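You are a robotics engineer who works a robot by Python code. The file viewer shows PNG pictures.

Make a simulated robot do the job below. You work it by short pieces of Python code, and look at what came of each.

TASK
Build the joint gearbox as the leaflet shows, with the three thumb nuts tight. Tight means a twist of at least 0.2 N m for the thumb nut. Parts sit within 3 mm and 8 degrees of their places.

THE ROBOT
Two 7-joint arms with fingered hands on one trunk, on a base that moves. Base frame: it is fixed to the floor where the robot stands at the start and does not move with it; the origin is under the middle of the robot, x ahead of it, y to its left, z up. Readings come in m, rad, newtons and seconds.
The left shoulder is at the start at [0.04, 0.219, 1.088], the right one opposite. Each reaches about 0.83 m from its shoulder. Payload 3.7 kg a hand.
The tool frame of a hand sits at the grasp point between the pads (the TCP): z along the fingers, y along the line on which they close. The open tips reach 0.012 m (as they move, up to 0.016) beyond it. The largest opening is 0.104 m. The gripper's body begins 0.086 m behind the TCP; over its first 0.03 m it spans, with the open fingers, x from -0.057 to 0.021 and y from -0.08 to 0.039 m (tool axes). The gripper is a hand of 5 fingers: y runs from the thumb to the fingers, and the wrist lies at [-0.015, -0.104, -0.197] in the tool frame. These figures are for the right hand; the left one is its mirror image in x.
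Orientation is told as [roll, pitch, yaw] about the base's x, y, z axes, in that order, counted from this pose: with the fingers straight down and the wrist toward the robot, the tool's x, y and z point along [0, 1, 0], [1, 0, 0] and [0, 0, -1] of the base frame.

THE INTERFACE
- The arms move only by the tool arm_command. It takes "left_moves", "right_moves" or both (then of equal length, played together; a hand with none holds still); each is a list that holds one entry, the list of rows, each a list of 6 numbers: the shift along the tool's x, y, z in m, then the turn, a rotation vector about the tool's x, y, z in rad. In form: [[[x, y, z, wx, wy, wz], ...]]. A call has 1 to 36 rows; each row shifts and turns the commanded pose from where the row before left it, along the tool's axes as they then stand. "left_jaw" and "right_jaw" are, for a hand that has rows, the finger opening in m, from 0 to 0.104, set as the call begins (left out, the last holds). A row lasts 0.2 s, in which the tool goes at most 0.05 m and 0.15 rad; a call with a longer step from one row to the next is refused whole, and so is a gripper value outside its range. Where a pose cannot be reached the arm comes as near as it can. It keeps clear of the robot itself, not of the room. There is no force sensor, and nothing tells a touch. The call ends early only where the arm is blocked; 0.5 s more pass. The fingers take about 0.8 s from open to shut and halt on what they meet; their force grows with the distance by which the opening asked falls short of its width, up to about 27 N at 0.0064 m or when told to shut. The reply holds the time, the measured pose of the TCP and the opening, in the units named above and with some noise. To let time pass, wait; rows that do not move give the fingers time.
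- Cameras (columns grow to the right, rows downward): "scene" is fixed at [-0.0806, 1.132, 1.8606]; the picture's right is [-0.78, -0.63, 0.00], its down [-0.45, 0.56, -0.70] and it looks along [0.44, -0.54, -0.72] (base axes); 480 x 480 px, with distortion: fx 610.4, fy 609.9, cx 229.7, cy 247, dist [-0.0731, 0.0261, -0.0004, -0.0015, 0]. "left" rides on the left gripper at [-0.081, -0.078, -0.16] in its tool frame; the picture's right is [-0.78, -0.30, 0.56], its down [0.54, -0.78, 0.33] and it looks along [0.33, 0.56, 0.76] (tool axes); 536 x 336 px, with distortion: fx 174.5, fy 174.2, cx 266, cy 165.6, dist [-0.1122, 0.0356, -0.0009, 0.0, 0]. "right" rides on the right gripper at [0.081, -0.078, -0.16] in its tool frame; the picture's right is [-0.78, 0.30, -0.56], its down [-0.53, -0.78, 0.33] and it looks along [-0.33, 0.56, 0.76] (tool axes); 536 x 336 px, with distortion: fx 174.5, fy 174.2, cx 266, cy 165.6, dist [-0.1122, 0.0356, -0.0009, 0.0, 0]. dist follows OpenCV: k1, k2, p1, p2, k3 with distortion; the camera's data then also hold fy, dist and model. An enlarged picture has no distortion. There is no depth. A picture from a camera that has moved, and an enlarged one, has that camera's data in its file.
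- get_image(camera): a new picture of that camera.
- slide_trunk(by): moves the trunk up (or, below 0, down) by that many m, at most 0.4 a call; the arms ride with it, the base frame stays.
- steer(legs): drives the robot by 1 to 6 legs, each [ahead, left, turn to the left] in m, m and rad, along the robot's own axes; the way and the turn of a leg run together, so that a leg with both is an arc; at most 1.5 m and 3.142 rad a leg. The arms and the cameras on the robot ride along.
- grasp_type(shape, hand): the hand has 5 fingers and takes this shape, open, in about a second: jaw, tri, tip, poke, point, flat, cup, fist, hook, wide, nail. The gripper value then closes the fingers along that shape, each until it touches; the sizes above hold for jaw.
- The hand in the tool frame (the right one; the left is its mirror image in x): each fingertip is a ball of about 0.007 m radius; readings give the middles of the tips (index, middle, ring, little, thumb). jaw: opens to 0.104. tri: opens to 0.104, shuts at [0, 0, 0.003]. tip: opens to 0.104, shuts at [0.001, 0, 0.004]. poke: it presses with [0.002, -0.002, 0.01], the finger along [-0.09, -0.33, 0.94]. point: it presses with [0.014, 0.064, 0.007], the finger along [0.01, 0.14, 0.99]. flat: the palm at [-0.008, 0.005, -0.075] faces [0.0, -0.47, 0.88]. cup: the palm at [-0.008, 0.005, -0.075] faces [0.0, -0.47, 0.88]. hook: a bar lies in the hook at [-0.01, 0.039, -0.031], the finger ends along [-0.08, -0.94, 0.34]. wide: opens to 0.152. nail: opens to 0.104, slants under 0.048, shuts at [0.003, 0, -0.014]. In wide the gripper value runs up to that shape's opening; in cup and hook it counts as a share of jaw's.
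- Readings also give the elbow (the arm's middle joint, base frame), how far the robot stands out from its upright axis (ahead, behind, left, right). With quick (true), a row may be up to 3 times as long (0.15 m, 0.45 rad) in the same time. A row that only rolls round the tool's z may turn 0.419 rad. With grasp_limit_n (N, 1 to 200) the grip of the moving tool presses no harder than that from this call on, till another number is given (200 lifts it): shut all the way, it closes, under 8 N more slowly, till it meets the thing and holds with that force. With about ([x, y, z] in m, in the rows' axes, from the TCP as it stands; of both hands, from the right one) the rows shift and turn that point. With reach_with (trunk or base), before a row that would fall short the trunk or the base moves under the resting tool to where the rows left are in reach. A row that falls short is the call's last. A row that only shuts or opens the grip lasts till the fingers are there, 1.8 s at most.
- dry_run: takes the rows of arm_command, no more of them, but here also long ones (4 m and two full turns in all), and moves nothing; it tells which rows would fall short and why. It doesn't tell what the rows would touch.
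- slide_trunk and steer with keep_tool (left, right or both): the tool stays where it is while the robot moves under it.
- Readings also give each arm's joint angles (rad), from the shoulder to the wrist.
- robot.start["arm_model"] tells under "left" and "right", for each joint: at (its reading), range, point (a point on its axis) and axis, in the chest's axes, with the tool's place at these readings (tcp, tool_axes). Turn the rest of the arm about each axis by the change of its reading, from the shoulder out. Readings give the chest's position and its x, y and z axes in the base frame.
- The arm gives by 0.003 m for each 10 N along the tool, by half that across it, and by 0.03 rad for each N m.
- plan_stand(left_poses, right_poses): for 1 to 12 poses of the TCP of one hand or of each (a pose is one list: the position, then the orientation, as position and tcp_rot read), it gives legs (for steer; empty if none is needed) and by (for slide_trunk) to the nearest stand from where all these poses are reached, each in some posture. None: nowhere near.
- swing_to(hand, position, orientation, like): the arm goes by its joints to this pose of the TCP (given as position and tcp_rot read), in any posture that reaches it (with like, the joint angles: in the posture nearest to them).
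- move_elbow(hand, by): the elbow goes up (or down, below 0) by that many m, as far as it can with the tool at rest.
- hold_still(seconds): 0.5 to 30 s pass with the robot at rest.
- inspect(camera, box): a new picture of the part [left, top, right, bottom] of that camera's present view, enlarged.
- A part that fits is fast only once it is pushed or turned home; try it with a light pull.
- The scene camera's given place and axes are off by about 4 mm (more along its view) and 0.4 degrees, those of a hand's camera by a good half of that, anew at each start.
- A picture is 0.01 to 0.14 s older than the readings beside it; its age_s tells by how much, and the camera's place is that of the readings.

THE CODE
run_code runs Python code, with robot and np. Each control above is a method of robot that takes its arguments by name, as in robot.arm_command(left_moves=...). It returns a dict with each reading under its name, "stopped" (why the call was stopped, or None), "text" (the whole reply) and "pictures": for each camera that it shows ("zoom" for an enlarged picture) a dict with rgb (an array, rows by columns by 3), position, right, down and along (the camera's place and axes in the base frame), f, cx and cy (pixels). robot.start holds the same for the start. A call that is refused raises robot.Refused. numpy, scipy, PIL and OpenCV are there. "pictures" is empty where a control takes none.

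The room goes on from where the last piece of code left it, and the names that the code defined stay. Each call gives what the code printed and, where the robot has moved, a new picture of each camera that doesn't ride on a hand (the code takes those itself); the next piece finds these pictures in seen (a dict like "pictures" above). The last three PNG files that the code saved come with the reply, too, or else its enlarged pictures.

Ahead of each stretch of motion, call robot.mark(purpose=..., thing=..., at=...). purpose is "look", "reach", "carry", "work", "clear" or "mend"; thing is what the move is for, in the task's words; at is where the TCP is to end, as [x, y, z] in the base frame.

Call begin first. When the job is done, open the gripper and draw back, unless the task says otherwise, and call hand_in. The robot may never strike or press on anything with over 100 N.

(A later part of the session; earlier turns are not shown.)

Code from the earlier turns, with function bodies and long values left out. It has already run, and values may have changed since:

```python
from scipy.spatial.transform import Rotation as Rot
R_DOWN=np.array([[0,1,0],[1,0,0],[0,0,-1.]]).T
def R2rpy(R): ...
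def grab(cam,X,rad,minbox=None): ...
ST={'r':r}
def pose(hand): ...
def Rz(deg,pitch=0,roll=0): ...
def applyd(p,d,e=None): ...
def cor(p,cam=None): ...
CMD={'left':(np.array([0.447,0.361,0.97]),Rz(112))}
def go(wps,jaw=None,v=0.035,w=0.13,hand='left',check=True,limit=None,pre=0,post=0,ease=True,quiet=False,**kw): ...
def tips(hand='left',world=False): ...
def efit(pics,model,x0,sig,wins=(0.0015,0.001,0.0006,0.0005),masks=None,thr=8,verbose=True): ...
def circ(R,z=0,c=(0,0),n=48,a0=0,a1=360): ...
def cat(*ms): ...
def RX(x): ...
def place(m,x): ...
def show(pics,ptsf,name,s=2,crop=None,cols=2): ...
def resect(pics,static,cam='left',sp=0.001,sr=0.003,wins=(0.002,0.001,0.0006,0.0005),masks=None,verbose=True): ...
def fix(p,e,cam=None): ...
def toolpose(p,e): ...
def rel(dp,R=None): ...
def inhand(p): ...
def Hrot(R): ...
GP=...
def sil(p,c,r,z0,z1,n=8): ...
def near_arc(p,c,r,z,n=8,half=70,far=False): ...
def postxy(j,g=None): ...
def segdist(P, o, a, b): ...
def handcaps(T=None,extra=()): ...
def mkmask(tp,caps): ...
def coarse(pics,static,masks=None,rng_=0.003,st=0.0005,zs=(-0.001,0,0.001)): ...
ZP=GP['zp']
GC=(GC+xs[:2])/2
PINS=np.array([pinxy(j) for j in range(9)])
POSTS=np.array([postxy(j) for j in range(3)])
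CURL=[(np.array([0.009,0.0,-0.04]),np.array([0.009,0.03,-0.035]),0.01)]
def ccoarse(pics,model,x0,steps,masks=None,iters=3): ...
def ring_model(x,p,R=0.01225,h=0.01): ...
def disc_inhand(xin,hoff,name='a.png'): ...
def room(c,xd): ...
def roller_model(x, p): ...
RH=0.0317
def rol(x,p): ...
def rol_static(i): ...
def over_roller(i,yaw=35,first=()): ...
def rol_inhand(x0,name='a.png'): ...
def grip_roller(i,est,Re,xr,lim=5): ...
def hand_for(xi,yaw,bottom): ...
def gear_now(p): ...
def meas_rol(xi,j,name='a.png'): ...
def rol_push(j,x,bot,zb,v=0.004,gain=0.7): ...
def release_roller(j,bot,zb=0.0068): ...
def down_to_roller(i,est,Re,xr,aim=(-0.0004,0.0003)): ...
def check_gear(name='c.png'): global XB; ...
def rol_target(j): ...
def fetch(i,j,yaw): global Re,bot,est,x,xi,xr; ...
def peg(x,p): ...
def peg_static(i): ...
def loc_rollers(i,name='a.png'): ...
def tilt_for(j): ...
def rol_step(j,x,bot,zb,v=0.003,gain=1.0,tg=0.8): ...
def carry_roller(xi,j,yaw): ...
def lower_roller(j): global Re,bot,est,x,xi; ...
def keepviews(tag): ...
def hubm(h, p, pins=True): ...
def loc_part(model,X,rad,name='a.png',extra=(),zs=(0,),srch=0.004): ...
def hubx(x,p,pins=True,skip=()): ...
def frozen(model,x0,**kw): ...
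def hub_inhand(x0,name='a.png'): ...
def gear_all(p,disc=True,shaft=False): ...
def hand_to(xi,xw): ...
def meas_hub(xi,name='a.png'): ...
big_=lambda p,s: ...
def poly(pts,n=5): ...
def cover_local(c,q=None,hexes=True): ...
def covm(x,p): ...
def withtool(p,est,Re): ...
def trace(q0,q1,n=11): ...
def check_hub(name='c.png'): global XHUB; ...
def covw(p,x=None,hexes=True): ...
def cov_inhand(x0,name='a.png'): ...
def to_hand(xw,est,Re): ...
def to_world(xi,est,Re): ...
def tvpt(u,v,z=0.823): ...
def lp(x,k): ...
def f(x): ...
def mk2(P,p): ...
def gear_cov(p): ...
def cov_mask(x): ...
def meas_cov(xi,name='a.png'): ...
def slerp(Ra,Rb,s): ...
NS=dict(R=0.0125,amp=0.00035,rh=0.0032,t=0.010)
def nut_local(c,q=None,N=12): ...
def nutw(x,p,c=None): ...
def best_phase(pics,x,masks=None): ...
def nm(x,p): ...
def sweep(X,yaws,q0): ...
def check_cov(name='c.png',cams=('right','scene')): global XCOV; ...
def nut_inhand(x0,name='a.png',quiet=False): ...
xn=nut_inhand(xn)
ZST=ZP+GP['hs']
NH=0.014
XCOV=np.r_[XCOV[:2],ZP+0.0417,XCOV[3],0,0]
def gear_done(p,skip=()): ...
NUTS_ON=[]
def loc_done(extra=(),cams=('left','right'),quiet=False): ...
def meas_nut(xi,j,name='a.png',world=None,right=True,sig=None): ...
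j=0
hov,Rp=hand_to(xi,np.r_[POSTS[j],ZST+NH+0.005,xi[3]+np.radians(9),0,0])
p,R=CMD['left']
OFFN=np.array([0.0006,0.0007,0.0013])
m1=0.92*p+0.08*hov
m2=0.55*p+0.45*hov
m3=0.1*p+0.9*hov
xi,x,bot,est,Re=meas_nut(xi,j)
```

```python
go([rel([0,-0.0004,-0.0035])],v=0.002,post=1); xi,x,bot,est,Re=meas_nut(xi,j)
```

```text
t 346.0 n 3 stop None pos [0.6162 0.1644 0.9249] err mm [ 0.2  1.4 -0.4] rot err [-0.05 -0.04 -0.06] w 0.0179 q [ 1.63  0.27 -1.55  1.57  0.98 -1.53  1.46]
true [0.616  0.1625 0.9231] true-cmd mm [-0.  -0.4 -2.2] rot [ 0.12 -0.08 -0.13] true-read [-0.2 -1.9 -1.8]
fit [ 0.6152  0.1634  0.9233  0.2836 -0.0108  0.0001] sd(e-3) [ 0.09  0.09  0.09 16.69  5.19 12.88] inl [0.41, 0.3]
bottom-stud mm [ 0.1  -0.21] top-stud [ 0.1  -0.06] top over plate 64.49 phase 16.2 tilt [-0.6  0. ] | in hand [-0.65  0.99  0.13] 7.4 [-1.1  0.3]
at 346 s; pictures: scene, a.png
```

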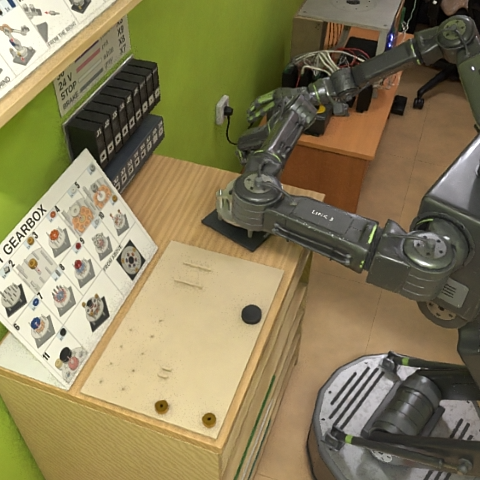

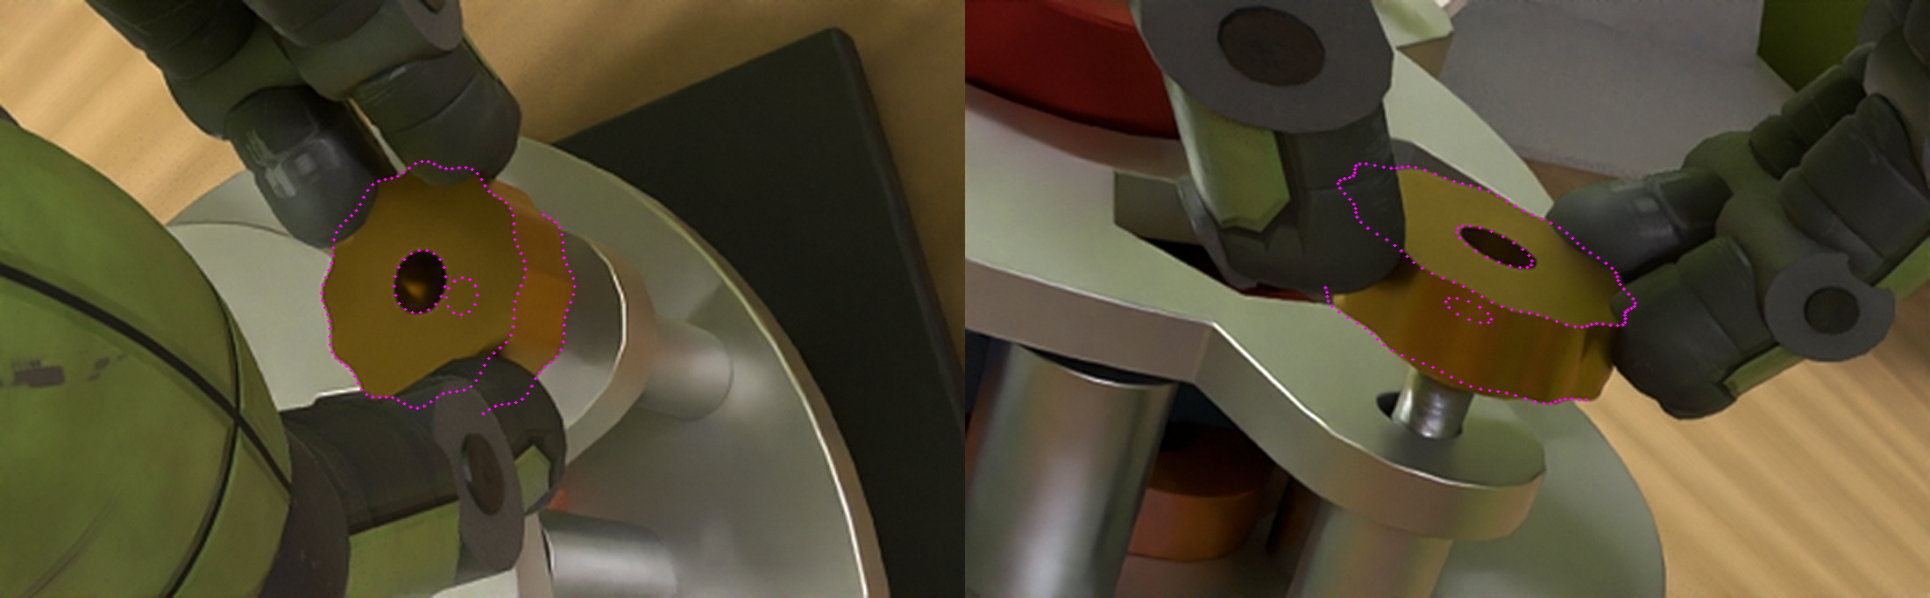

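```python
go([rel([0,0,-0.004])],v=0.002,post=1); xi,x,bot,est,Re=meas_nut(xi,j)
```

```text
t 347.1 n 5 stop None pos [0.6163 0.1632 0.9202] err mm [ 0.3  0.2 -1.1] rot err [-0.05 -0.04 -0.18] w 0.0177 q [ 1.62  0.27 -1.56  1.57  0.98 -1.53  1.46]
true [0.6155 0.1625 0.9186] true-cmd mm [-0.5 -0.5 -2.7] rot [ 0.08 -0.06 -0.11] true-read [-0.8 -0.7 -1.6]
fit [0.6148 0.1633 0.9186 0.2786 0.0011 0.011 ] sd(e-3) [ 0.1   0.09  0.09 17.05  5.21 13.84] inl [0.4, 0.28]
bottom-stud mm [-0.4  -0.16] top-stud [-0.24 -0.17] top over plate 59.81 phase 16.0 tilt [0.1 0.6] | in hand [-0.51  0.9  -0.02] 7.1 [-0.3  0.8]
at 347 s; pictures: scene, a.png
```

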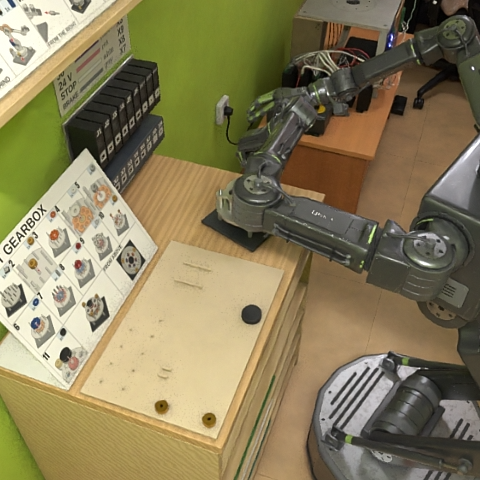

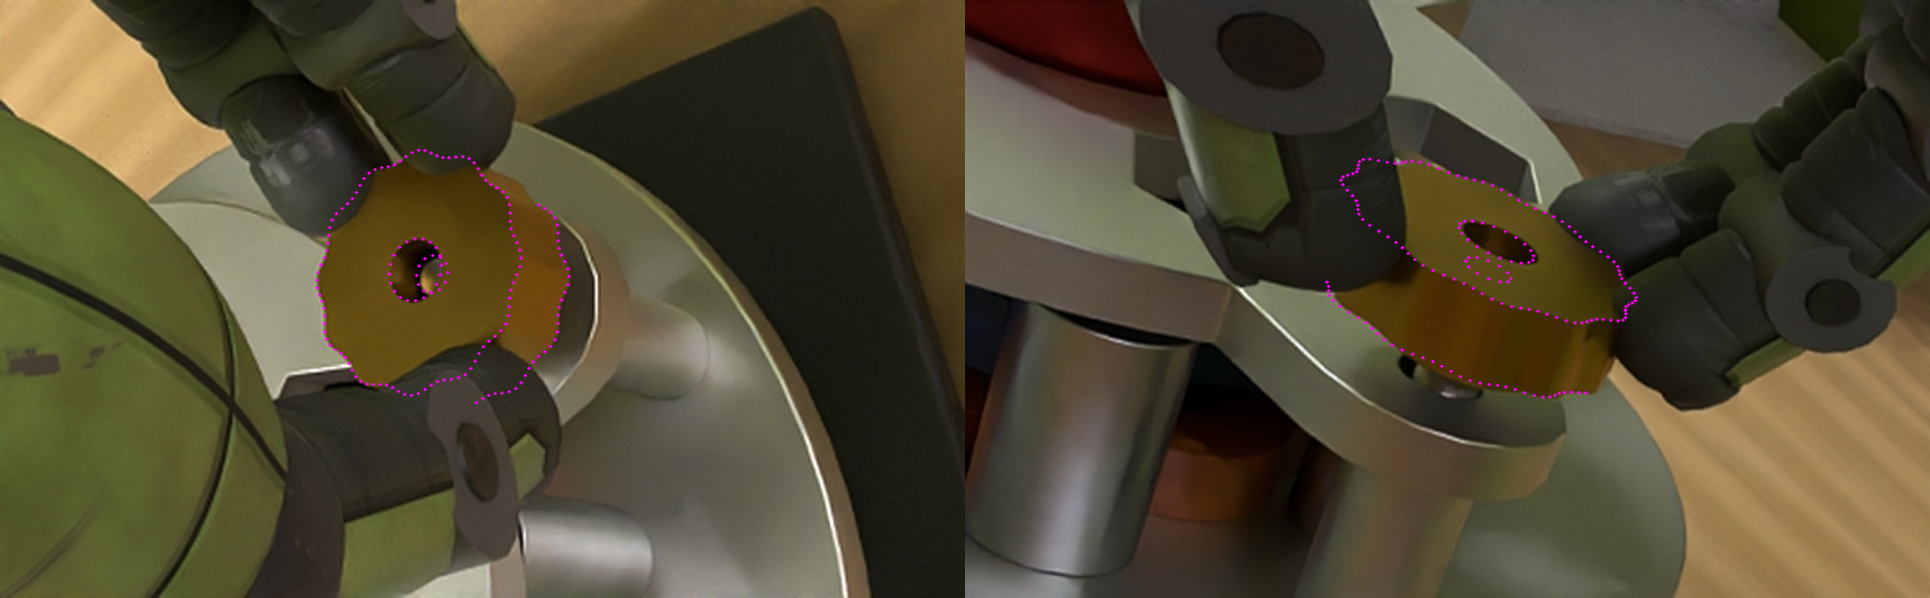

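```python
go([rel([0.0002,0.0001,-0.0035])],v=0.002,post=1); xi,x,bot,est,Re=meas_nut(xi,j)
```

```text
t 347.8 n 3 stop None pos [0.6164 0.163  0.9205] err mm [ 0.2 -0.1  2.7] rot err [-0.09 -0.16 -0.18] w 0.0185 q [ 1.62  0.27 -1.56  1.57  0.97 -1.53  1.46]
true [0.6155 0.1624 0.9178] true-cmd mm [-0.7 -0.7  0. ] rot [ 0.02 -0.21 -0.08] true-read [-0.9 -0.6 -2.7]
fit [0.6148 0.1633 0.9186 0.281  0.0012 0.0033] sd(e-3) [ 0.1   0.09  0.1  17.64  5.49 15.5 ] inl [0.37, 0.26]
bottom-stud mm [-0.32 -0.1 ] top-stud [-0.28 -0.12] top over plate 59.84 phase 16.1 tilt [0.1 0.2] | in hand [-0.54  1.08  0.78] 7.2 [-0.2  0.5]
at 348 s; pictures: scene, a.png
```

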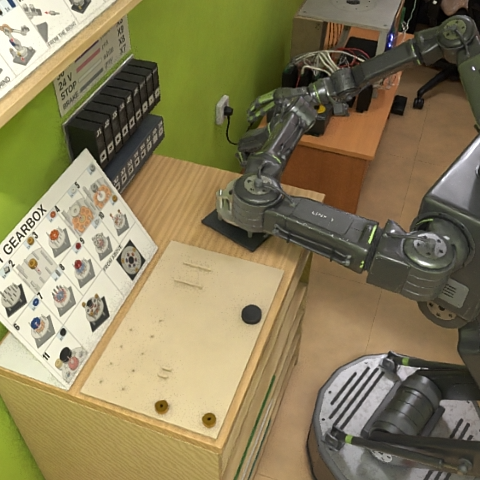

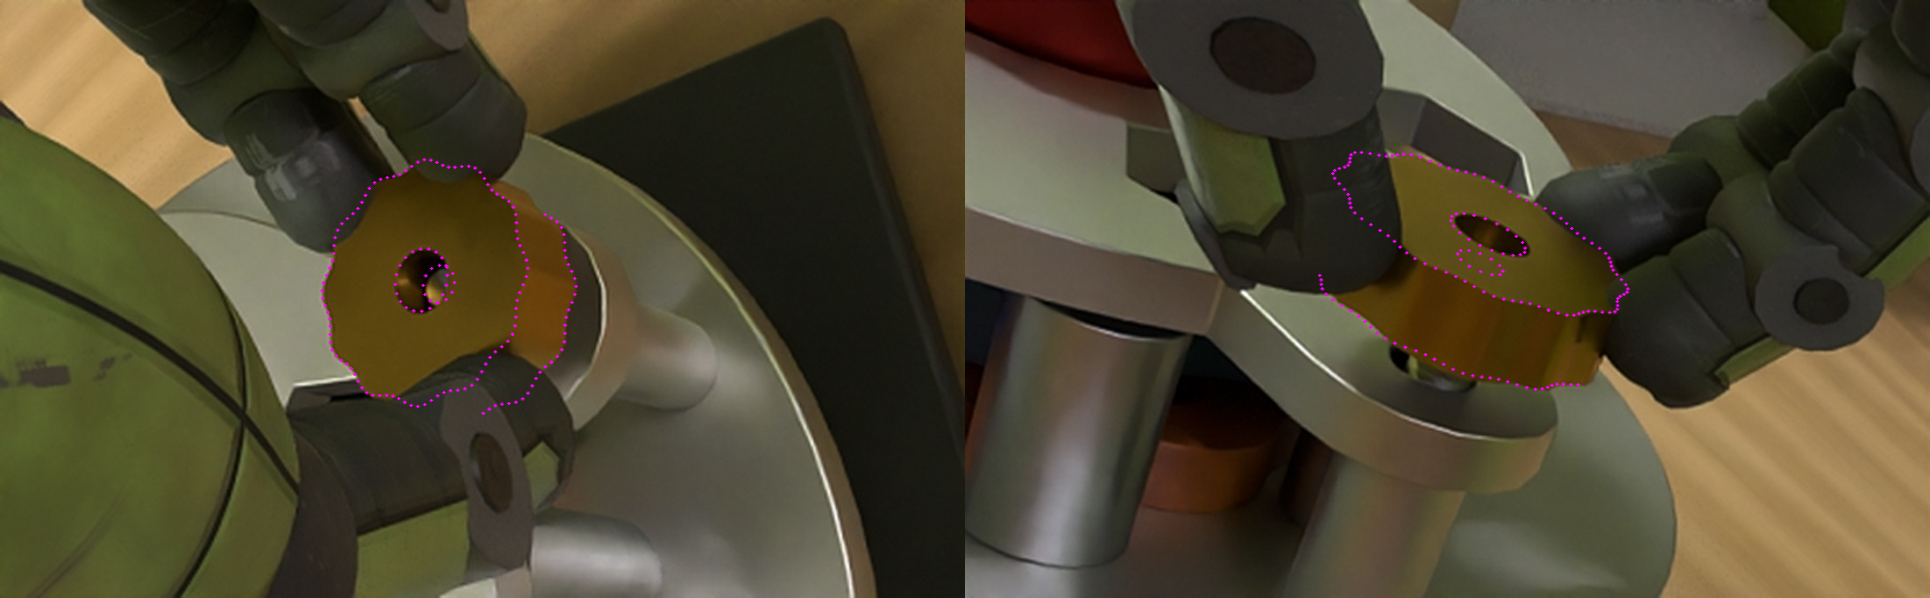

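```python
robot.mark(purpose='work',thing='thumb nut',at=[float(POSTS[0][0]),float(POSTS[0][1]),0.915])
def yaw_cmd(): return np.degrees(R2rpy(CMD['left'][1])[2])
def twist(y1,xi,dz=0,dxy=(0,0),dz0=0,w=0.148,**kw):
    "turn about the nut's axis to the heading y1, levelling the hand on the way"
    p,R=CMD['left']; y0=yaw_cmd(); c=p+Hrot(R)@[xi[0],xi[1],0]; n=int(np.ceil(abs(np.radians(y1-y0))/w)); tl=Rot.from_matrix(R@Rz(y0).T).as_rotvec(); rows=[]; pc,Rc=p,R
    for k in range(1,n+1):
        s=k/n; Rn=Rot.from_rotvec(tl*max(0,1-3*s)).as_matrix()@Rz(y0+(y1-y0)*s); q=c+np.r_[np.array(dxy)*s,dz*s+dz0*min(1,k/2)]-Hrot(Rn)@[xi[0],xi[1],0]
        rows.append([float(a) for a in np.r_[Rc.T@(q-pc),Rot.from_matrix(Rc.T@Rn).as_rotvec()]]); pc,Rc=q,Rn
    d=robot.dry_run(left_moves=[rows])
    if 'every row' not in d['text']: print(d['text']); raise RuntimeError('reach')
    r=robot.arm_command(left_moves=[rows],**kw); ST['r']=r; CMD['left']=(pc,Rc); pm,Rm_=pose('left')
    print('t',r['t'],'n',n,'stop',r['stopped'],'err',((pm-pc)*1000).round(1),'rot err',np.degrees(Rot.from_matrix(Rm_@Rc.T).as_rotvec()).round(2),'w',r['left_gripper_width'],'q',np.round(r['left_joint angles'],2),r["left joints allow a turn about the tool's z of"])
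twist(-111,xi,dz=-0.0003,dz0=0.0015); print(tips()[[0,1,4]])
xi,x,bot,est,Re=meas_nut(xi,j)
```

```text
t 351.2 n 15 stop None err [-0.4  2.4  1.4] rot err [-0.19  0.32  0.07] w 0.0174 q [ 1.5   0.18 -1.26  0.82  1.94 -1.55 -1.27] [0.349, -3.665]
[[-0.0081  0.013   0.0039]
 [ 0.0087  0.014   0.0038]
 [-0.0009 -0.0183  0.0032]]
true [0.6136 0.1639 0.9185] true-cmd mm [-0.7 -0.  -0.5] rot [-0.2   0.15  0.41] true-read [-0.3 -2.4 -1.9]
fit [ 0.6149  0.1641  0.9191 -1.7526 -0.0035  0.0014] sd(e-3) [ 0.17  0.35  0.57 18.82 15.77 12.64] inl [0.39, 0.0]
bottom-stud mm [-0.22  0.57] top-stud [-0.2   0.62] top over plate 60.34 phase 19.6 tilt [-0.2  0.1] | in hand [-0.62  1.15  0.6 ] 10.2 [0.1 0. ]
at 351 s; pictures: scene, a.png
```

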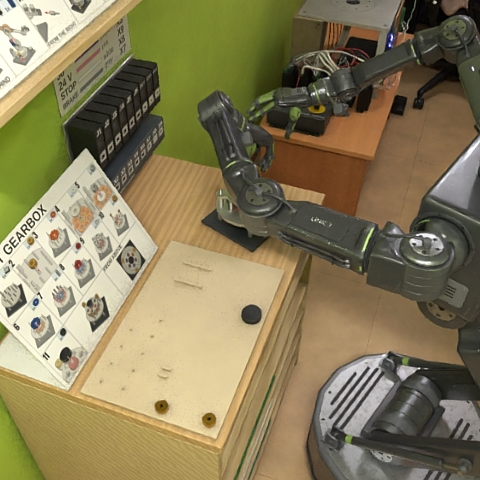

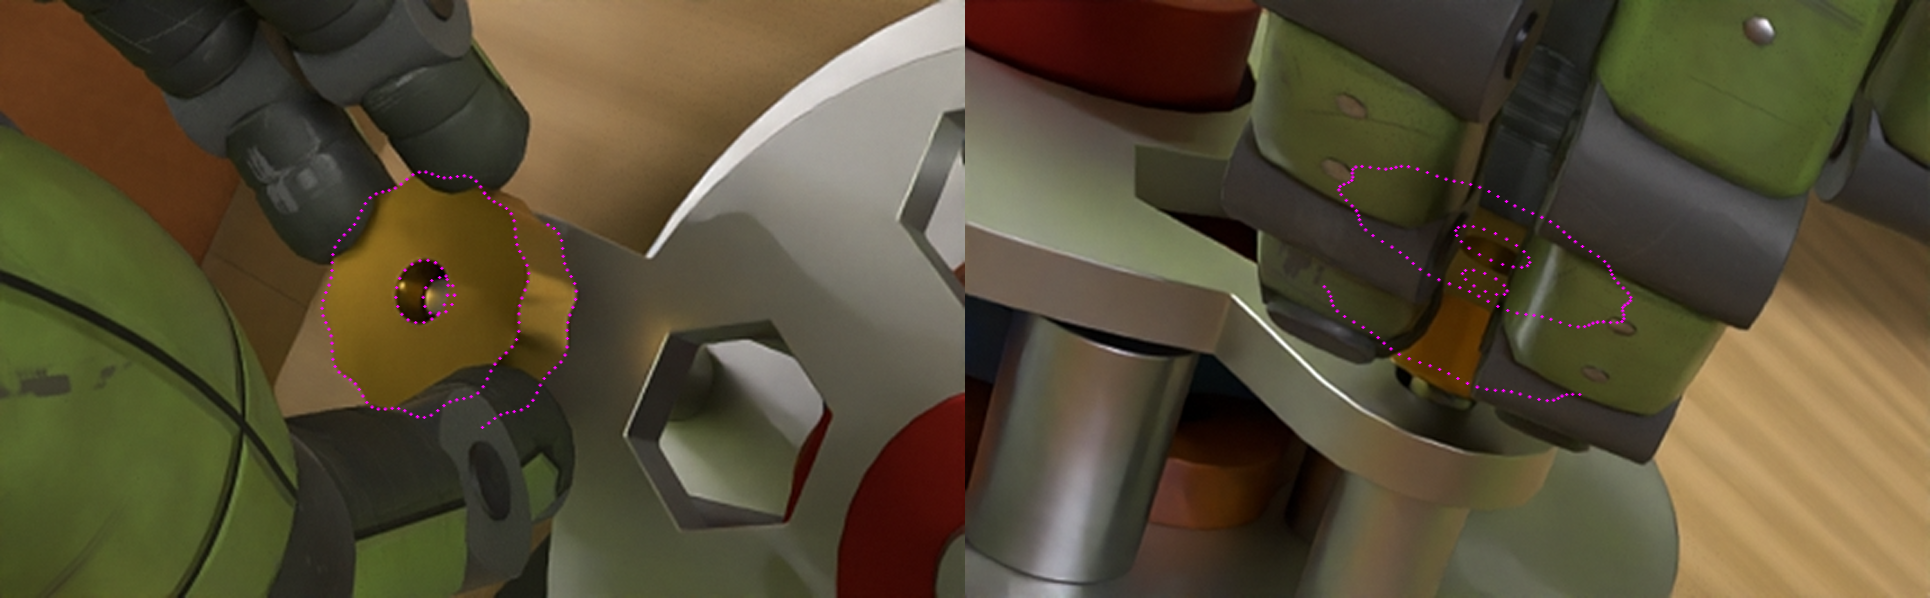

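```python
def roll_rows(deg,w):
    n=int(np.ceil(abs(np.radians(deg))/w+0.6)); wt=np.ones(n); wt[0]=0.75; wt[-1]=0.65; a=-np.radians(deg)*wt/wt.sum(); assert np.abs(a).max()<0.419
    return [[0,0,0,0,0,float(v)] for v in a]
def shift_row(target,R=None):
    p,Rc=CMD['left']; Rn=Rc if R is None else R
    return [float(a) for a in np.r_[Rc.T@(np.array(target)-p),Rot.from_matrix(Rc.T@Rn).as_rotvec()]]
def run_rows(rows,end,**kw):
    d=robot.dry_run(left_moves=[rows])
    if 'every row' not in d['text']: print(d['text']); raise RuntimeError('reach')
    r=robot.arm_command(left_moves=[rows],**kw); ST['r']=r; CMD['left']=end; pm,Rm_=pose('left')
    print('t',r['t'],'n',len(rows),'stop',r['stopped'],'err',((pm-end[0])*1000).round(1),'rot err',np.degrees(Rot.from_matrix(Rm_@end[1].T).as_rotvec()).round(2),'w',r['left_gripper_width'],'q',np.round(r['left_joint angles'],2),r["left joints allow a turn about the tool's z of"])
    if r['stopped']: raise RuntimeError('stopped')
def back(y1,target,jaw=0.04):
    y0=yaw_cmd(); rows=[[0.0]*6,shift_row(target,Rz(y0))]+roll_rows(y1-y0,0.36)
    run_rows(rows,(np.array(target,float),Rz(y1)),left_jaw=jaw)
back(64,[POSTS[j][0]+0.0006,POSTS[j][1]+0.0005,0.9193]); print(tips()[[0,1,4]])
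xw=np.r_[POSTS[j],ZP+0.0595,x[3],0,0]; xi,x,bot,est,Re=meas_nut(xi,j,world=xw)
```

```text
t 354.9 n 12 stop None err [0.6 1.8 0.1] rot err [ 0.15 -0.07  0.34] w 0.0387 q [ 1.68 -0.06 -1.67  1.1   1.19 -1.93  2.18] [3.316, -0.524]
[[-0.0087  0.0274  0.0042]
 [ 0.0088  0.0267  0.0046]
 [-0.0001 -0.0286  0.0031]]
true [0.6155 0.1632 0.9181] true-cmd mm [-0.2 -0.8 -1.2] rot [ 0.26 -0.19  0.32] true-read [-0.8 -2.5 -1.3]
fit [ 0.6152  0.1632  0.9186 -1.7499  0.0064 -0.0045] sd(e-3) [0.09 0.23 0.37 9.17 7.21 9.06] inl [0.95, 0.0]
bottom-stud mm [ 0.2  -0.18] top-stud [ 0.13 -0.27] top over plate 59.85 phase 19.7 tilt [ 0.4 -0.3] | in hand [-0.11  0.23  0.54] 15.4 [-0.  -0.1]
at 355 s; pictures: scene, a.png
```

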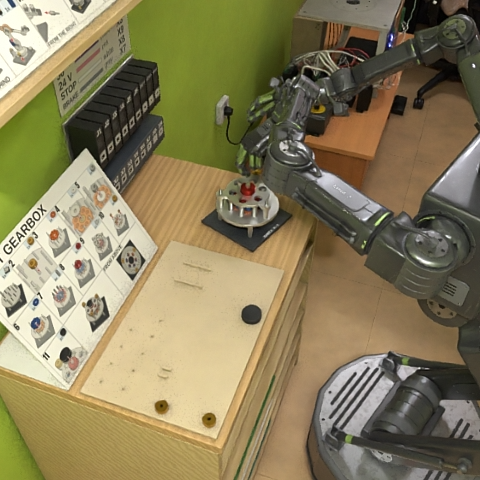

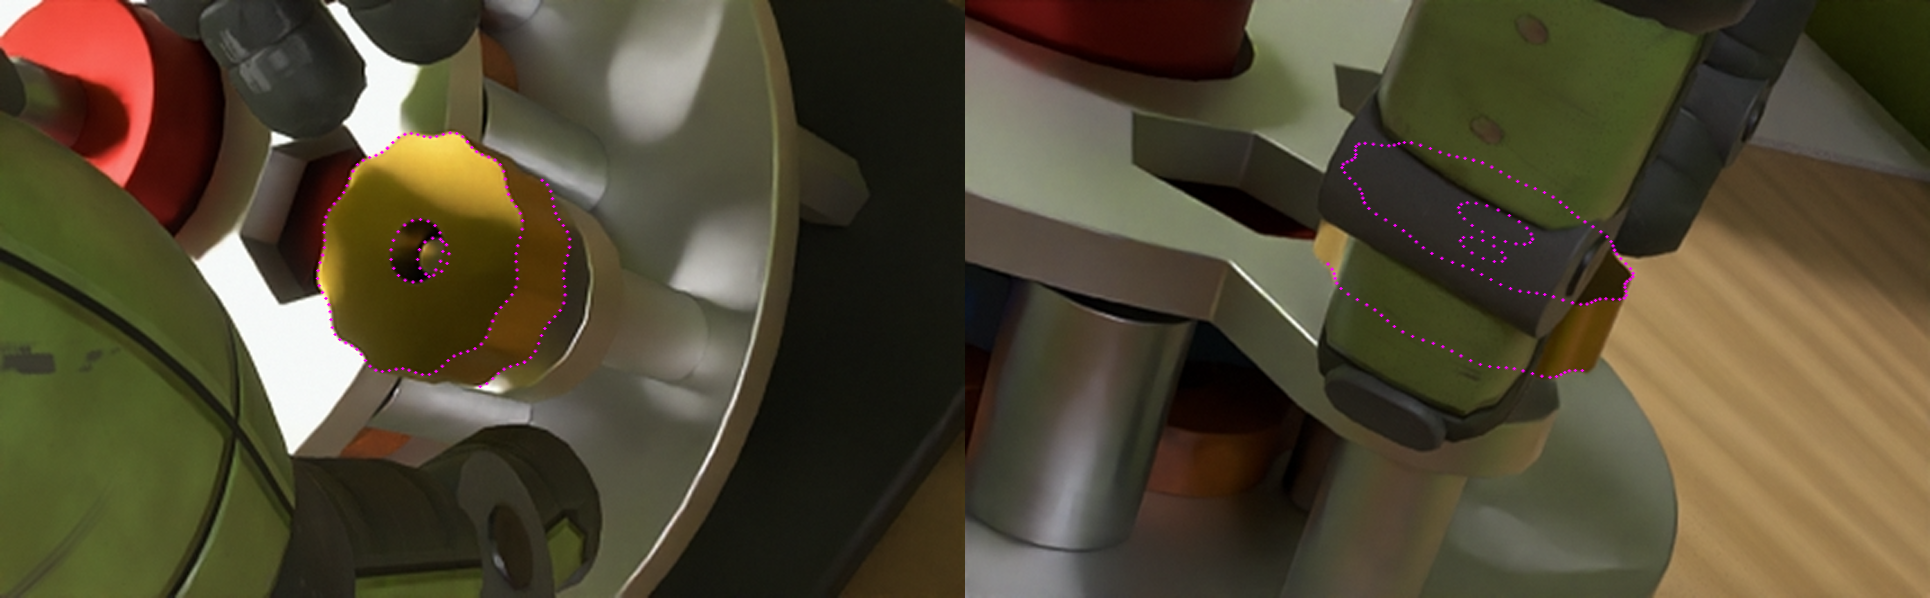

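```python
def scene_fix():
    p=grab('scene',[GC[0],GC[1],0.89],0.085); mk=mkmask(pose('left'),handcaps(extra=CURL+[(np.array([0,-0.02,-0.1]),np.array([0.015,-0.104,-0.197]),0.06)]))
    e=resect([p],gear_done,'scene',sp=0.0007,sr=0.0002,wins=(0.0012,0.0008,0.0005),masks=mk,verbose=False); return fix(p,e),e
def nut_z(j,z0,ph,name='a.png',scene=False):
    g=loc_done([(np.array([0,0,0.002]),np.array([0,0,0.008]),0.014)],cams=('left',)); est,Re=g['tool']
    x0=np.r_[POSTS[j],z0,ph,0,0]; ps=[fix(grab('left',x0[:3]-[0,0,0.008],0.024),g['left'])]; mk=mkmask((est,Re),handcaps())
    if scene: q,e=scene_fix(); ps.append(fix(grab('scene',x0[:3],0.02),e)); print('scene e',(e*1000).round(2))
    m0=lambda x,q:nutw(x,q); x0[3]=best_phase(ps[:1],x0,mk); x0=ccoarse(ps[:1],frozen(m0,x0),x0,[.0002,.0002,.0007,.03,0,0])
    xf=efit(ps[:1],frozen(m0,x0),x0,[.001,.001,.001,.08,0,0],wins=(0.001,0.0006,0.0005),masks=mk,verbose=False)
    # slide along the line of sight to the stud's axis
    u=xf[:3]-ps[0]['position']; u/=np.linalg.norm(u); s=(POSTS[j]-xf[:2])@u[:2]/(u[:2]@u[:2]); P=xf[:3]+s*u; x=np.r_[POSTS[j],P[2],xf[3],0,0]
    xn=to_hand(x,est,Re); print('nut top over plate',round((x[2]-ZP)*1000,2),'free fit',round((xf[2]-ZP)*1000,2),'side',((P[:2]-POSTS[j])*1000).round(2),'phase',round(np.degrees(x[3])%30,1),'| in hand',(xn[:3]*1000).round(2),round(np.degrees(xn[3])%30,1))
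    if scene:
        xs=efit(ps[1:],frozen(m0,x),x,[.0001,.0001,.001,.05,0,0],wins=(0.001,0.0006,0.0005),masks=mk); print('scene z',round((xs[2]-ZP)*1000,2))
    show(ps,lambda p:np.vstack([m0(x,p)[0],circ(0.002,ZST,POSTS[j],12)[0]]),name,s=1.5); return xn,x,est,Re
def stroke(y1,dz,limit,w=0.26,pre=2):
    y0=yaw_cmd(); p=CMD['left'][0]; tgt=p+[0,0,dz]
    run_rows([[0.0]*6],CMD['left'],left_jaw=0.0,grasp_limit_n=limit)
    run_rows([shift_row(tgt)]+roll_rows(y1-y0,w),(tgt,Rz(y1)))
xi,x,est,Re=nut_z(j,ZP+0.0596,x[3],'b.png',scene=True)
stroke(-116,-0.0012,10); print(tips()[[0,1,4]]); xi,x,est,Re=nut_z(j,x[2]-0.0003,x[3],'c.png')
back(64,[POSTS[j][0]+0.0003,POSTS[j][1]+0.0008,0.9186]); xi,x,est,Re=nut_z(j,x[2],x[3],scene=True)
```

```text
true [0.6155 0.1631 0.9185] true-cmd mm [-0.2 -0.8 -0.8] rot [ 0.21 -0.18  0.33] true-read [-0.8 -2.6 -0.9]
scene e [-0.52  0.78  0.29  0.01  0.03 -0.01]
nut top over plate 59.75 free fit 60.35 side [-0.01 -0.01] phase 19.9 | in hand [0.15 0.48 0.06] 15.5
fit [0.6151 0.1634 0.9182 0.3448 0.     0.    ] sd(e-3) [ 0.09  0.09  0.12 22.63  0.    0.  ] inl [0.4]
scene z 59.37
t 356.2 n 1 stop None err [0.8 2.  0. ] rot err [0.08 0.03 0.11] w 0.0203 q [ 1.68 -0.06 -1.67  1.1   1.19 -1.93  2.18] [3.316, -0.524]
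t 359.5 n 14 stop None err [-0.8  0.5  0.5] rot err [-0.36  0.31 -0.43] w 0.0166 q [ 1.51  0.13 -1.31  0.73  1.99 -1.59 -1.4 ] [0.175, -3.665]
[[-0.0096  0.0126  0.0038]
 [ 0.0085  0.0138  0.0039]
 [ 0.0003 -0.019   0.0034]]
true [0.6144 0.1634 0.9173] true-cmd mm [-1.3 -0.6 -0.8] rot [-0.47  0.13 -0.16] true-read [-0.5 -1.  -1.3]
nut top over plate 58.98 free fit 59.33 side [0.03 0.01] phase 19.1 | in hand [-0.38  0.61  0.45] 15.3
t 363.2 n 12 stop None err [-0.2  0.1  0. ] rot err [ 0.28  0.05 -0.06] w 0.0397 q [ 1.66 -0.06 -1.66  1.1   1.18 -1.93  2.18] [3.316, -0.524]
true [0.6145 0.1616 0.9174] true-cmd mm [-0.9 -2.7 -1.2] rot [0.52 0.03 0.06] true-read [-0.7 -2.7 -1.2]
scene e [-0.54  0.82  0.35  0.    0.03 -0.01]
nut top over plate 58.06 free fit 59.75 side [-0.25 -0.09] phase 19.1 | in hand [ 1.92  0.28 -0.57] 15.1
fit [0.6151 0.1634 0.9177 0.3255 0.     0.    ] sd(e-3) [ 0.09  0.09  0.12 22.49  0.    0.  ] inl [0.38]
scene z 58.95
at 363 s; pictures: scene, b.png, c.png, a.png
```

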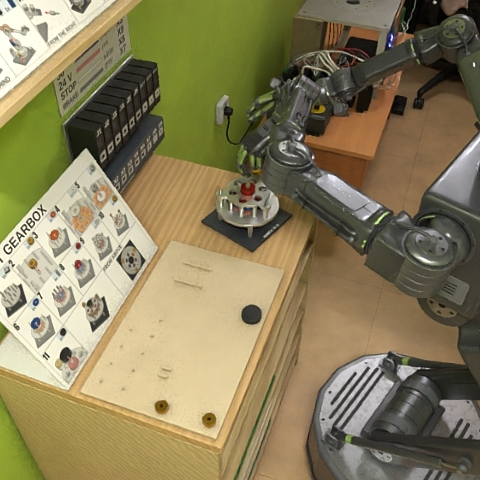

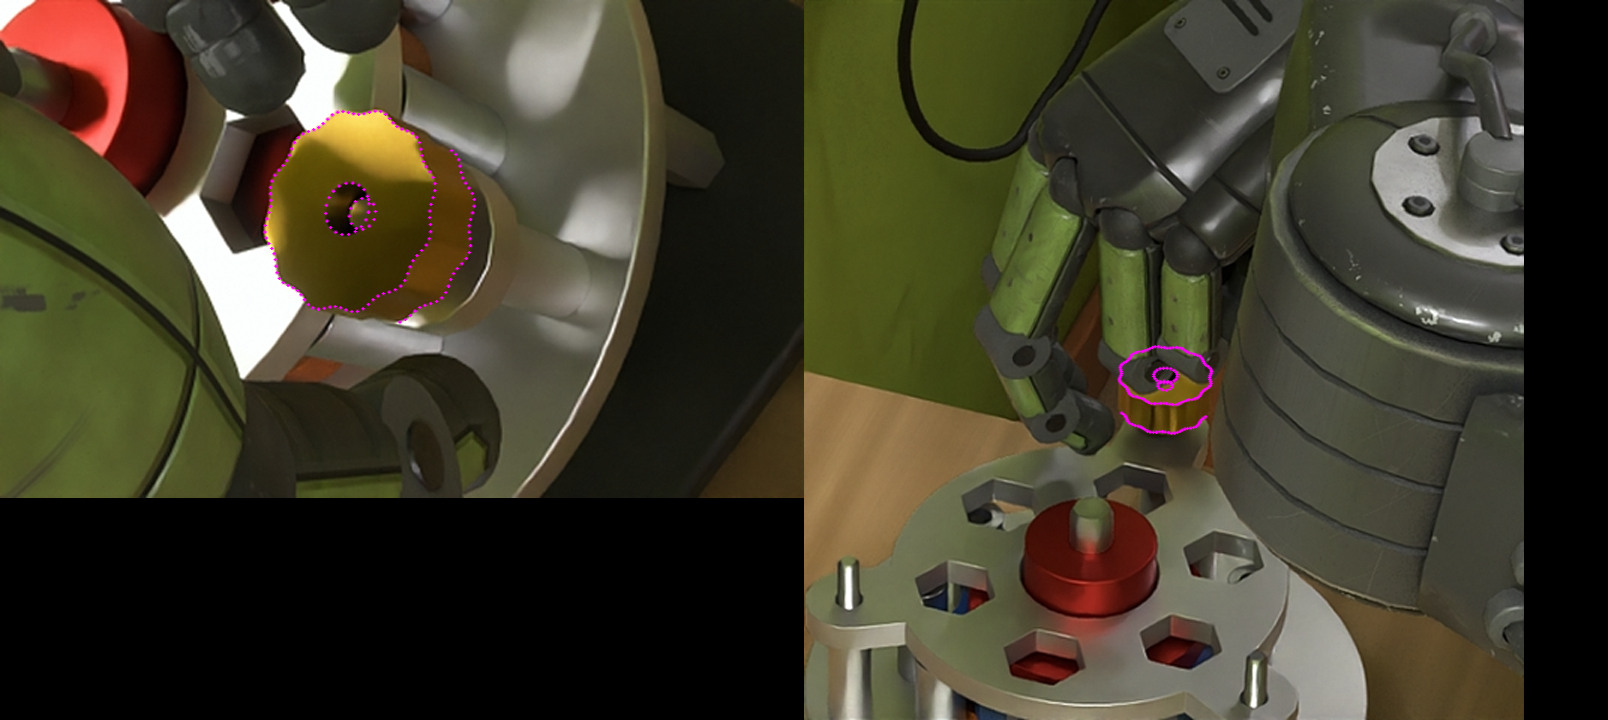

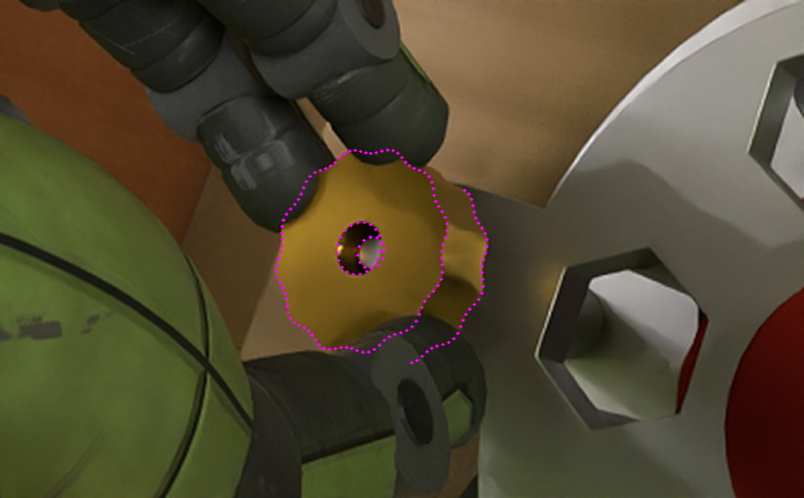

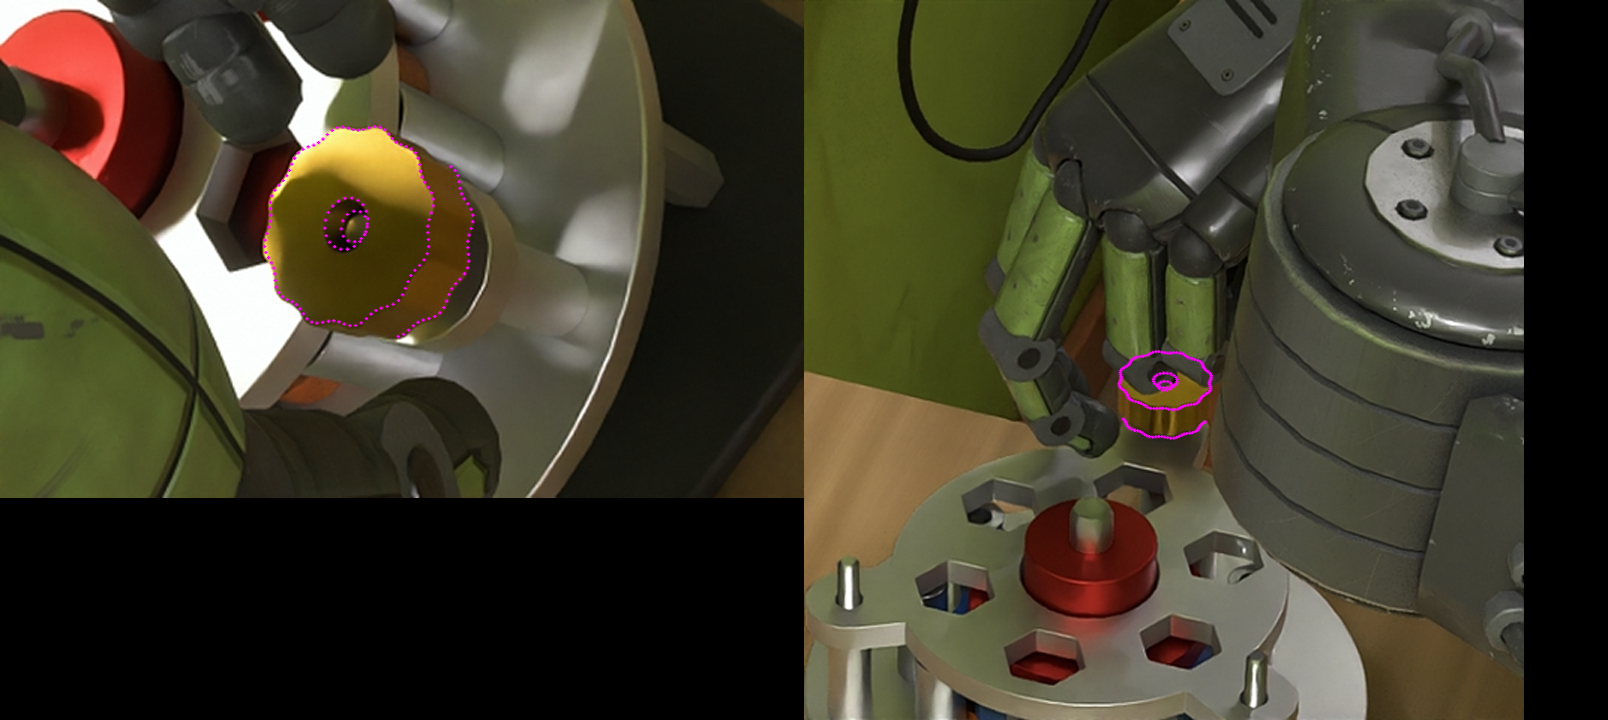

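```python
def stroke(y1,limit,d=(0,0,-0.0005),w=0.28):
    y0=yaw_cmd(); p=CMD['left'][0]; tgt=p+np.array(d)
    run_rows([[0.0]*6],CMD['left'],left_jaw=0.0,grasp_limit_n=limit)
    run_rows([shift_row(tgt)]+roll_rows(y1-y0,w),(tgt,Rz(y1)))
def scene_z(j,z0,ph):
    q,e=scene_fix(); p=fix(grab('scene',np.r_[POSTS[j],z0],0.02),e); x=np.r_[POSTS[j],z0,ph,0,0]
    xs=efit([p],frozen(lambda x,q:nutw(x,q),x),x,[.0001,.0001,.001,.03,0,0],wins=(0.001,0.0006,0.0005),masks=mkmask(pose('left'),handcaps()),verbose=False); return xs[2],e,p
def nut_phase(j,z0):
    "lobe phase and place of the nut in the hand, from the hand camera alone"
    x0=to_hand(np.r_[POSTS[j],z0,0,0,0],pose('left')[0]+TR,pose('left')[1]); x0[4:]=0
    p=inhand(cor(grab('left',pose('left')[0]+[0,0,-0.004],0.03))); mk=mkmask((np.zeros(3),R_DOWN),handcaps()); m0=lambda x,q:nutw(x,q)
    rim=lambda x,q:place(cat(circ(NS['rh'],0,(0,0),30),circ(NS['R'],0,(0,0),60)),np.r_[x[:3],0,0,0])
    x1=ccoarse([p],rim,x0,[.001,.001,0,0,0,0]); x1[3]=best_phase([p],x1,mk)
    x=efit([p],frozen(m0,x1),x1,[.001,.001,.0004,.08,0,0],wins=(0.001,0.0006,0.0005),masks=mk,verbose=False); return x,p
TR=np.array([-0.0006,-0.0018,-0.0012]); zt=ZP+0.05895; HIST=[]
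def cycle(j,ya,yb,limit,offa,d=(0.0003,-0.0004,-0.0005),use_scene=True):
    global zt
    stroke(yb,limit,d); xb_,pb_=nut_phase(j,zt-0.0005); T=tips()[[0,1,4]]
    back(ya,np.r_[POSTS[j]+np.array(offa[:2]),zt-0.0005+offa[2]]); xa_,pa_=nut_phase(j,zt-0.0005); ph=xa_[3]+np.radians(ya)
    if use_scene: z,e,p=scene_z(j,zt-0.0005,ph)
    else: z,e=zt-0.0005,np.zeros(6)
    print('>> end of stroke: in hand',(xb_[:3]*1000).round(1),round(np.degrees(xb_[3])%30,1),'| back: in hand',(xa_[:3]*1000).round(1),round(np.degrees(xa_[3])%30,1),'top',round((z-ZP)*1000,2),'scene e',(e[:3]*1000).round(1))
    HIST.append((j,z,np.degrees(xb_[3])%30,np.degrees(xa_[3])%30)); dz=z-zt; zt=z
    show([pb_,pa_],lambda q:nutw(xb_ if q is pb_ else xa_,q)[0],'a.png',s=1.5); return dz
for k in range(4):
    dz=cycle(0,64,-116,10,(0.0007,0.0014,0.0002))
    if dz>-0.00025 or abs(HIST[-1][3]-15)>5: break
```

```text
t 364.9 n 1 stop None err [-0.1 -0.2 -0.5] rot err [ 0.18  0.23 -0.12] w 0.0186 q [ 1.66 -0.06 -1.66  1.1   1.18 -1.93  2.18] [3.316, -0.524]
t 368.1 n 13 stop None err [ 0.   1.7 -1.1] rot err [-0.46  0.1  -0.25] w 0.019 q [ 1.5   0.13 -1.32  0.73  1.99 -1.58 -1.41] [0.175, -3.665]
t 372.2 n 12 stop None err [ 0.5 -1.3  1. ] rot err [ 0.   -0.13 -0.17] w 0.0402 q [ 1.66 -0.05 -1.66  1.1   1.18 -1.93  2.18] [3.316, -0.524]
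>> end of stroke: in hand [ 0.8 -0.6  1.5] 20.5 | back: in hand [0.3 0.4 0.8] 20.6 top 58.46 scene e [-0.5  0.8  0.3]
at 372 s; pictures: scene, a.png
```

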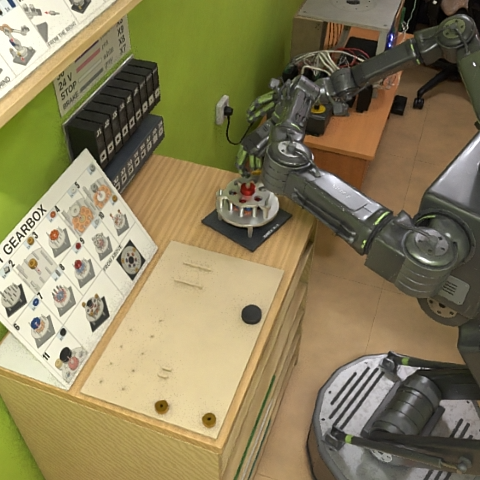

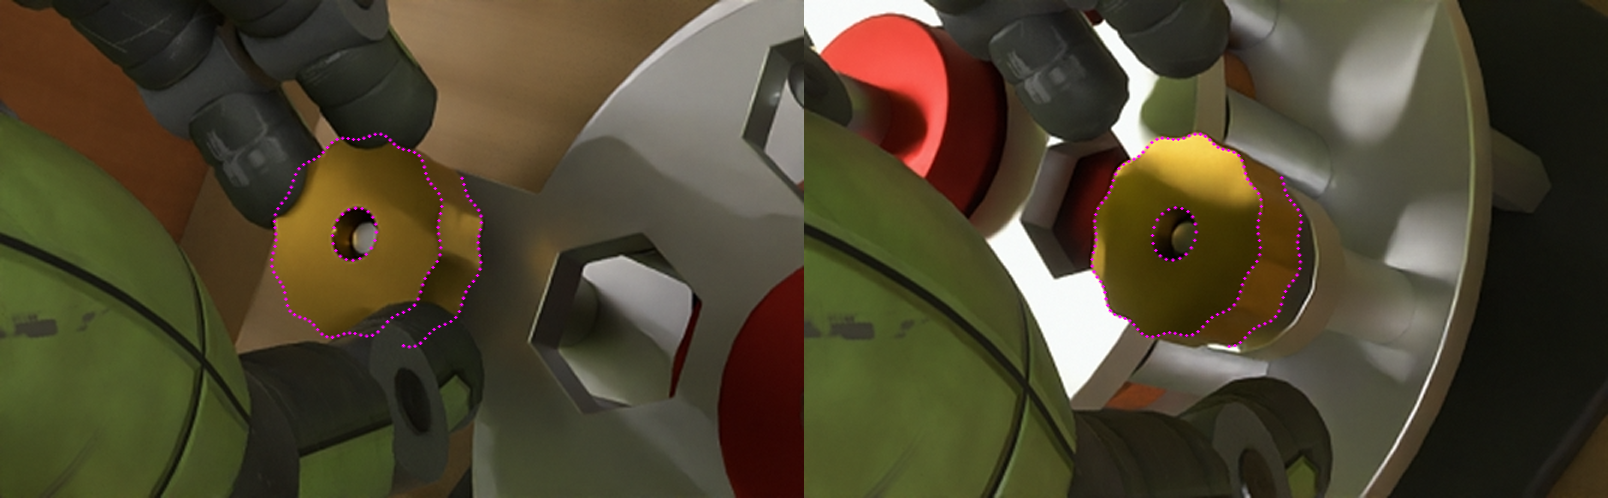

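```python
for k in range(4):
    dz=cycle(0,64,-116,10,(0.0007,0.0014,0.0002))
    if dz>-0.0003: break
```

```text
t 373.7 n 1 stop None err [ 0.7 -0.8  1.2] rot err [ 0.   -0.13 -0.17] w 0.0182 q [ 1.66 -0.05 -1.66  1.1   1.18 -1.93  2.18] [3.316, -0.524]
t 376.8 n 13 stop None err [ 1.3 -0.6 -1.4] rot err [-0.46  0.23 -0.02] w 0.0178 q [ 1.5   0.13 -1.31  0.72  1.98 -1.59 -1.41] [0.175, -3.665]
t 380.6 n 12 stop None err [-0.4 -0.7 -1.9] rot err [-0.02 -0.18 -0.06] w 0.0403 q [ 1.64 -0.05 -1.65  1.12  1.16 -1.93  2.19] [3.316, -0.698]
>> end of stroke: in hand [-1.3 -0.9  2.4] 27.2 | back: in hand [ 0.6 -0.3  3.3] 27.3 top 58.03 scene e [-0.5  0.8  0.3]
t 382.9 n 1 stop None err [-0.5 -1.2 -1.5] rot err [-0.08 -0.15 -0.29] w 0.0192 q [ 1.64 -0.05 -1.65  1.11  1.15 -1.93  2.19] [3.316, -0.698]
t 385.9 n 13 stop None err [ 0.6 -0.8 -0.7] rot err [-0.08  0.36 -0.02] w 0.0192 q [ 1.5   0.13 -1.33  0.72  2.   -1.58 -1.42] [0.175, -3.665]
t 389.6 n 12 stop None err [ 0.1  0.1 -0.3] rot err [ 0.05 -0.02  0.29] w 0.0406 q [ 1.54 -0.05 -1.5   1.1   0.97 -2.01  2.14] [3.316, -0.698]
>> end of stroke: in hand [ 0.8 -1.2  1.9] 2.3 | back: in hand [ 0.2 -0.2  1.9] 0.6 top 57.53 scene e [-0.5  0.8  0.3]
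t 391.5 n 1 stop None err [-0.3 -0.1 -0.1] rot err [ 0.28 -0.07  0.06] w 0.017 q [ 1.54 -0.05 -1.5   1.1   0.97 -2.01  2.14] [3.316, -0.698]
t 395.3 n 13 stop None err [ 0.3 -1.8 -0.6] rot err [-0.13  0.25  0.03] w 0.0168 q [ 1.46  0.12 -1.22  0.73  1.88 -1.61 -1.4 ] [0.175, -3.84]
t 399.1 n 12 stop None err [ 0.2  1.3 -0.3] rot err [-0.08  0.1  -0.06] w 0.0392 q [ 1.52 -0.05 -1.48  1.11  0.94 -2.02  2.13] [3.316, -0.698]
>> end of stroke: in hand [-0.1 -1.1  1.7] 4.8 | back: in hand [-0.9 -0.1  1.9] 4.5 top 56.96 scene e [-0.5  0.7  0.2]
t 400.6 n 1 stop None err [ 0.2  0.8 -0.2] rot err [-0.03  0.08 -0.06] w 0.0168 q [ 1.52 -0.05 -1.48  1.11  0.94 -2.02  2.13] [3.316, -0.698]
t 403.6 n 13 stop None err [-0.7 -0.8 -0.6] rot err [-0.31  0.28 -0.25] w 0.0149 q [ 1.49  0.13 -1.31  0.72  1.98 -1.58 -1.42] [0.175, -3.84]
t 407.4 n 12 stop None err [ 0.6 -0.8 -1.3] rot err [-0.13 -0.    0.46] w 0.0408 q [ 1.55 -0.05 -1.53  1.1   1.01 -1.99  2.15] [3.316, -0.698]
>> end of stroke: in hand [ 0.1 -0.7  1.7] 10.1 | back: in hand [0.5 0.2 2.6] 8.5 top 56.55 scene e [-0.5  0.8  0.2]
at 407 s; pictures: scene, a.png
```

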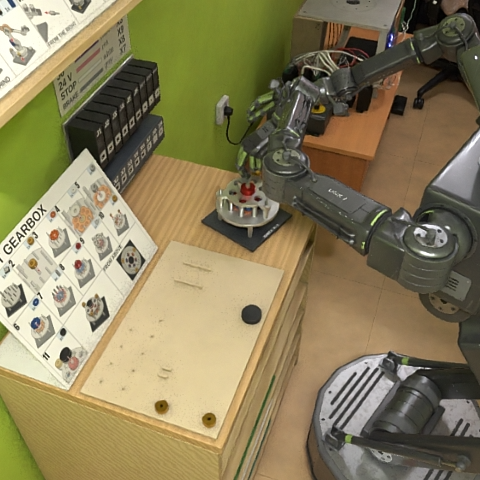

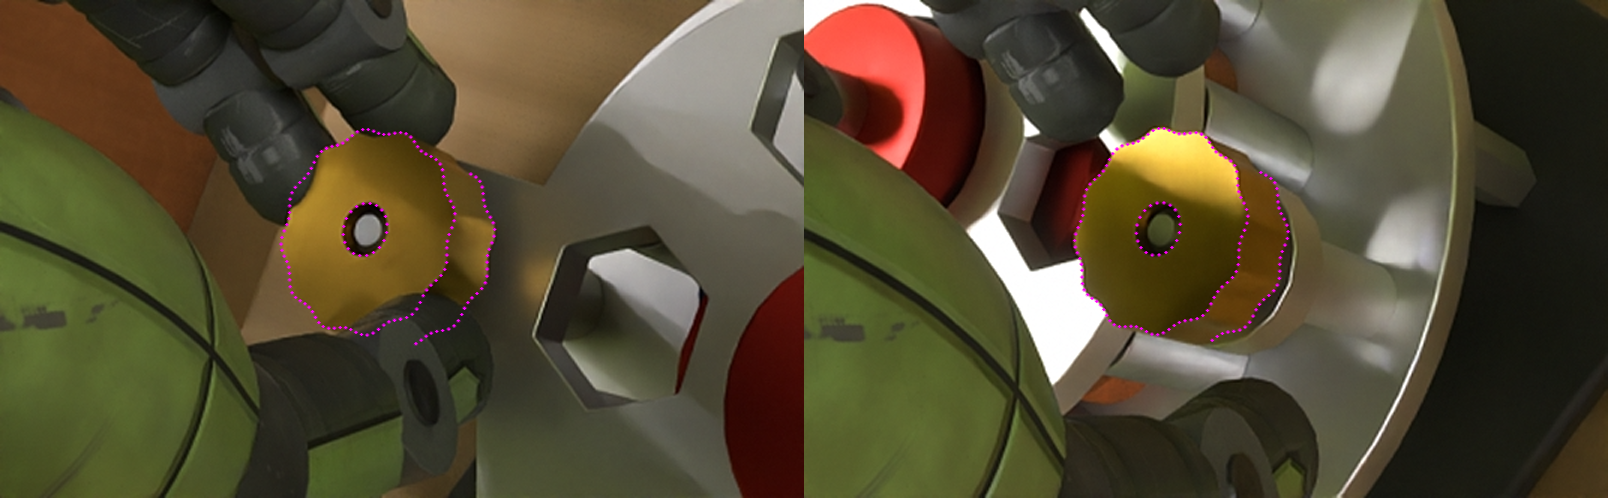

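```python
dz=cycle(0,56,-114,10,(0.0007,0.0012,0.0012),d=(0.0003,-0.0004,0.0004))
```

```text
t 409.1 n 1 stop None err [ 0.6 -0.9 -1.6] rot err [-0.03  0.08  0.17] w 0.017 q [ 1.55 -0.05 -1.53  1.1   1.01 -1.99  2.15] [3.316, -0.698]
t 412.1 n 13 stop None err [ 0.4 -0.6 -1.3] rot err [ 0.08 -0.1   0.15] w 0.0157 q [ 1.48  0.16 -1.31  0.78  1.97 -1.54 -1.36] [0.175, -3.665]
t 416.3 n 11 stop None err [-1.5  1.2 -0.4] rot err [-0.02  0.08  0.04] w 0.0411 q [ 1.64 -0.   -1.66  1.21  1.12 -1.87  2.11] [3.142, -0.698]
>> end of stroke: in hand [ 0.7 -0.3  1.6] 11.8 | back: in hand [-0.2 -0.7  0.8] 20.8 top 56.03 scene e [-0.5  0.8  0.3]
at 416 s; pictures: scene, a.png
```

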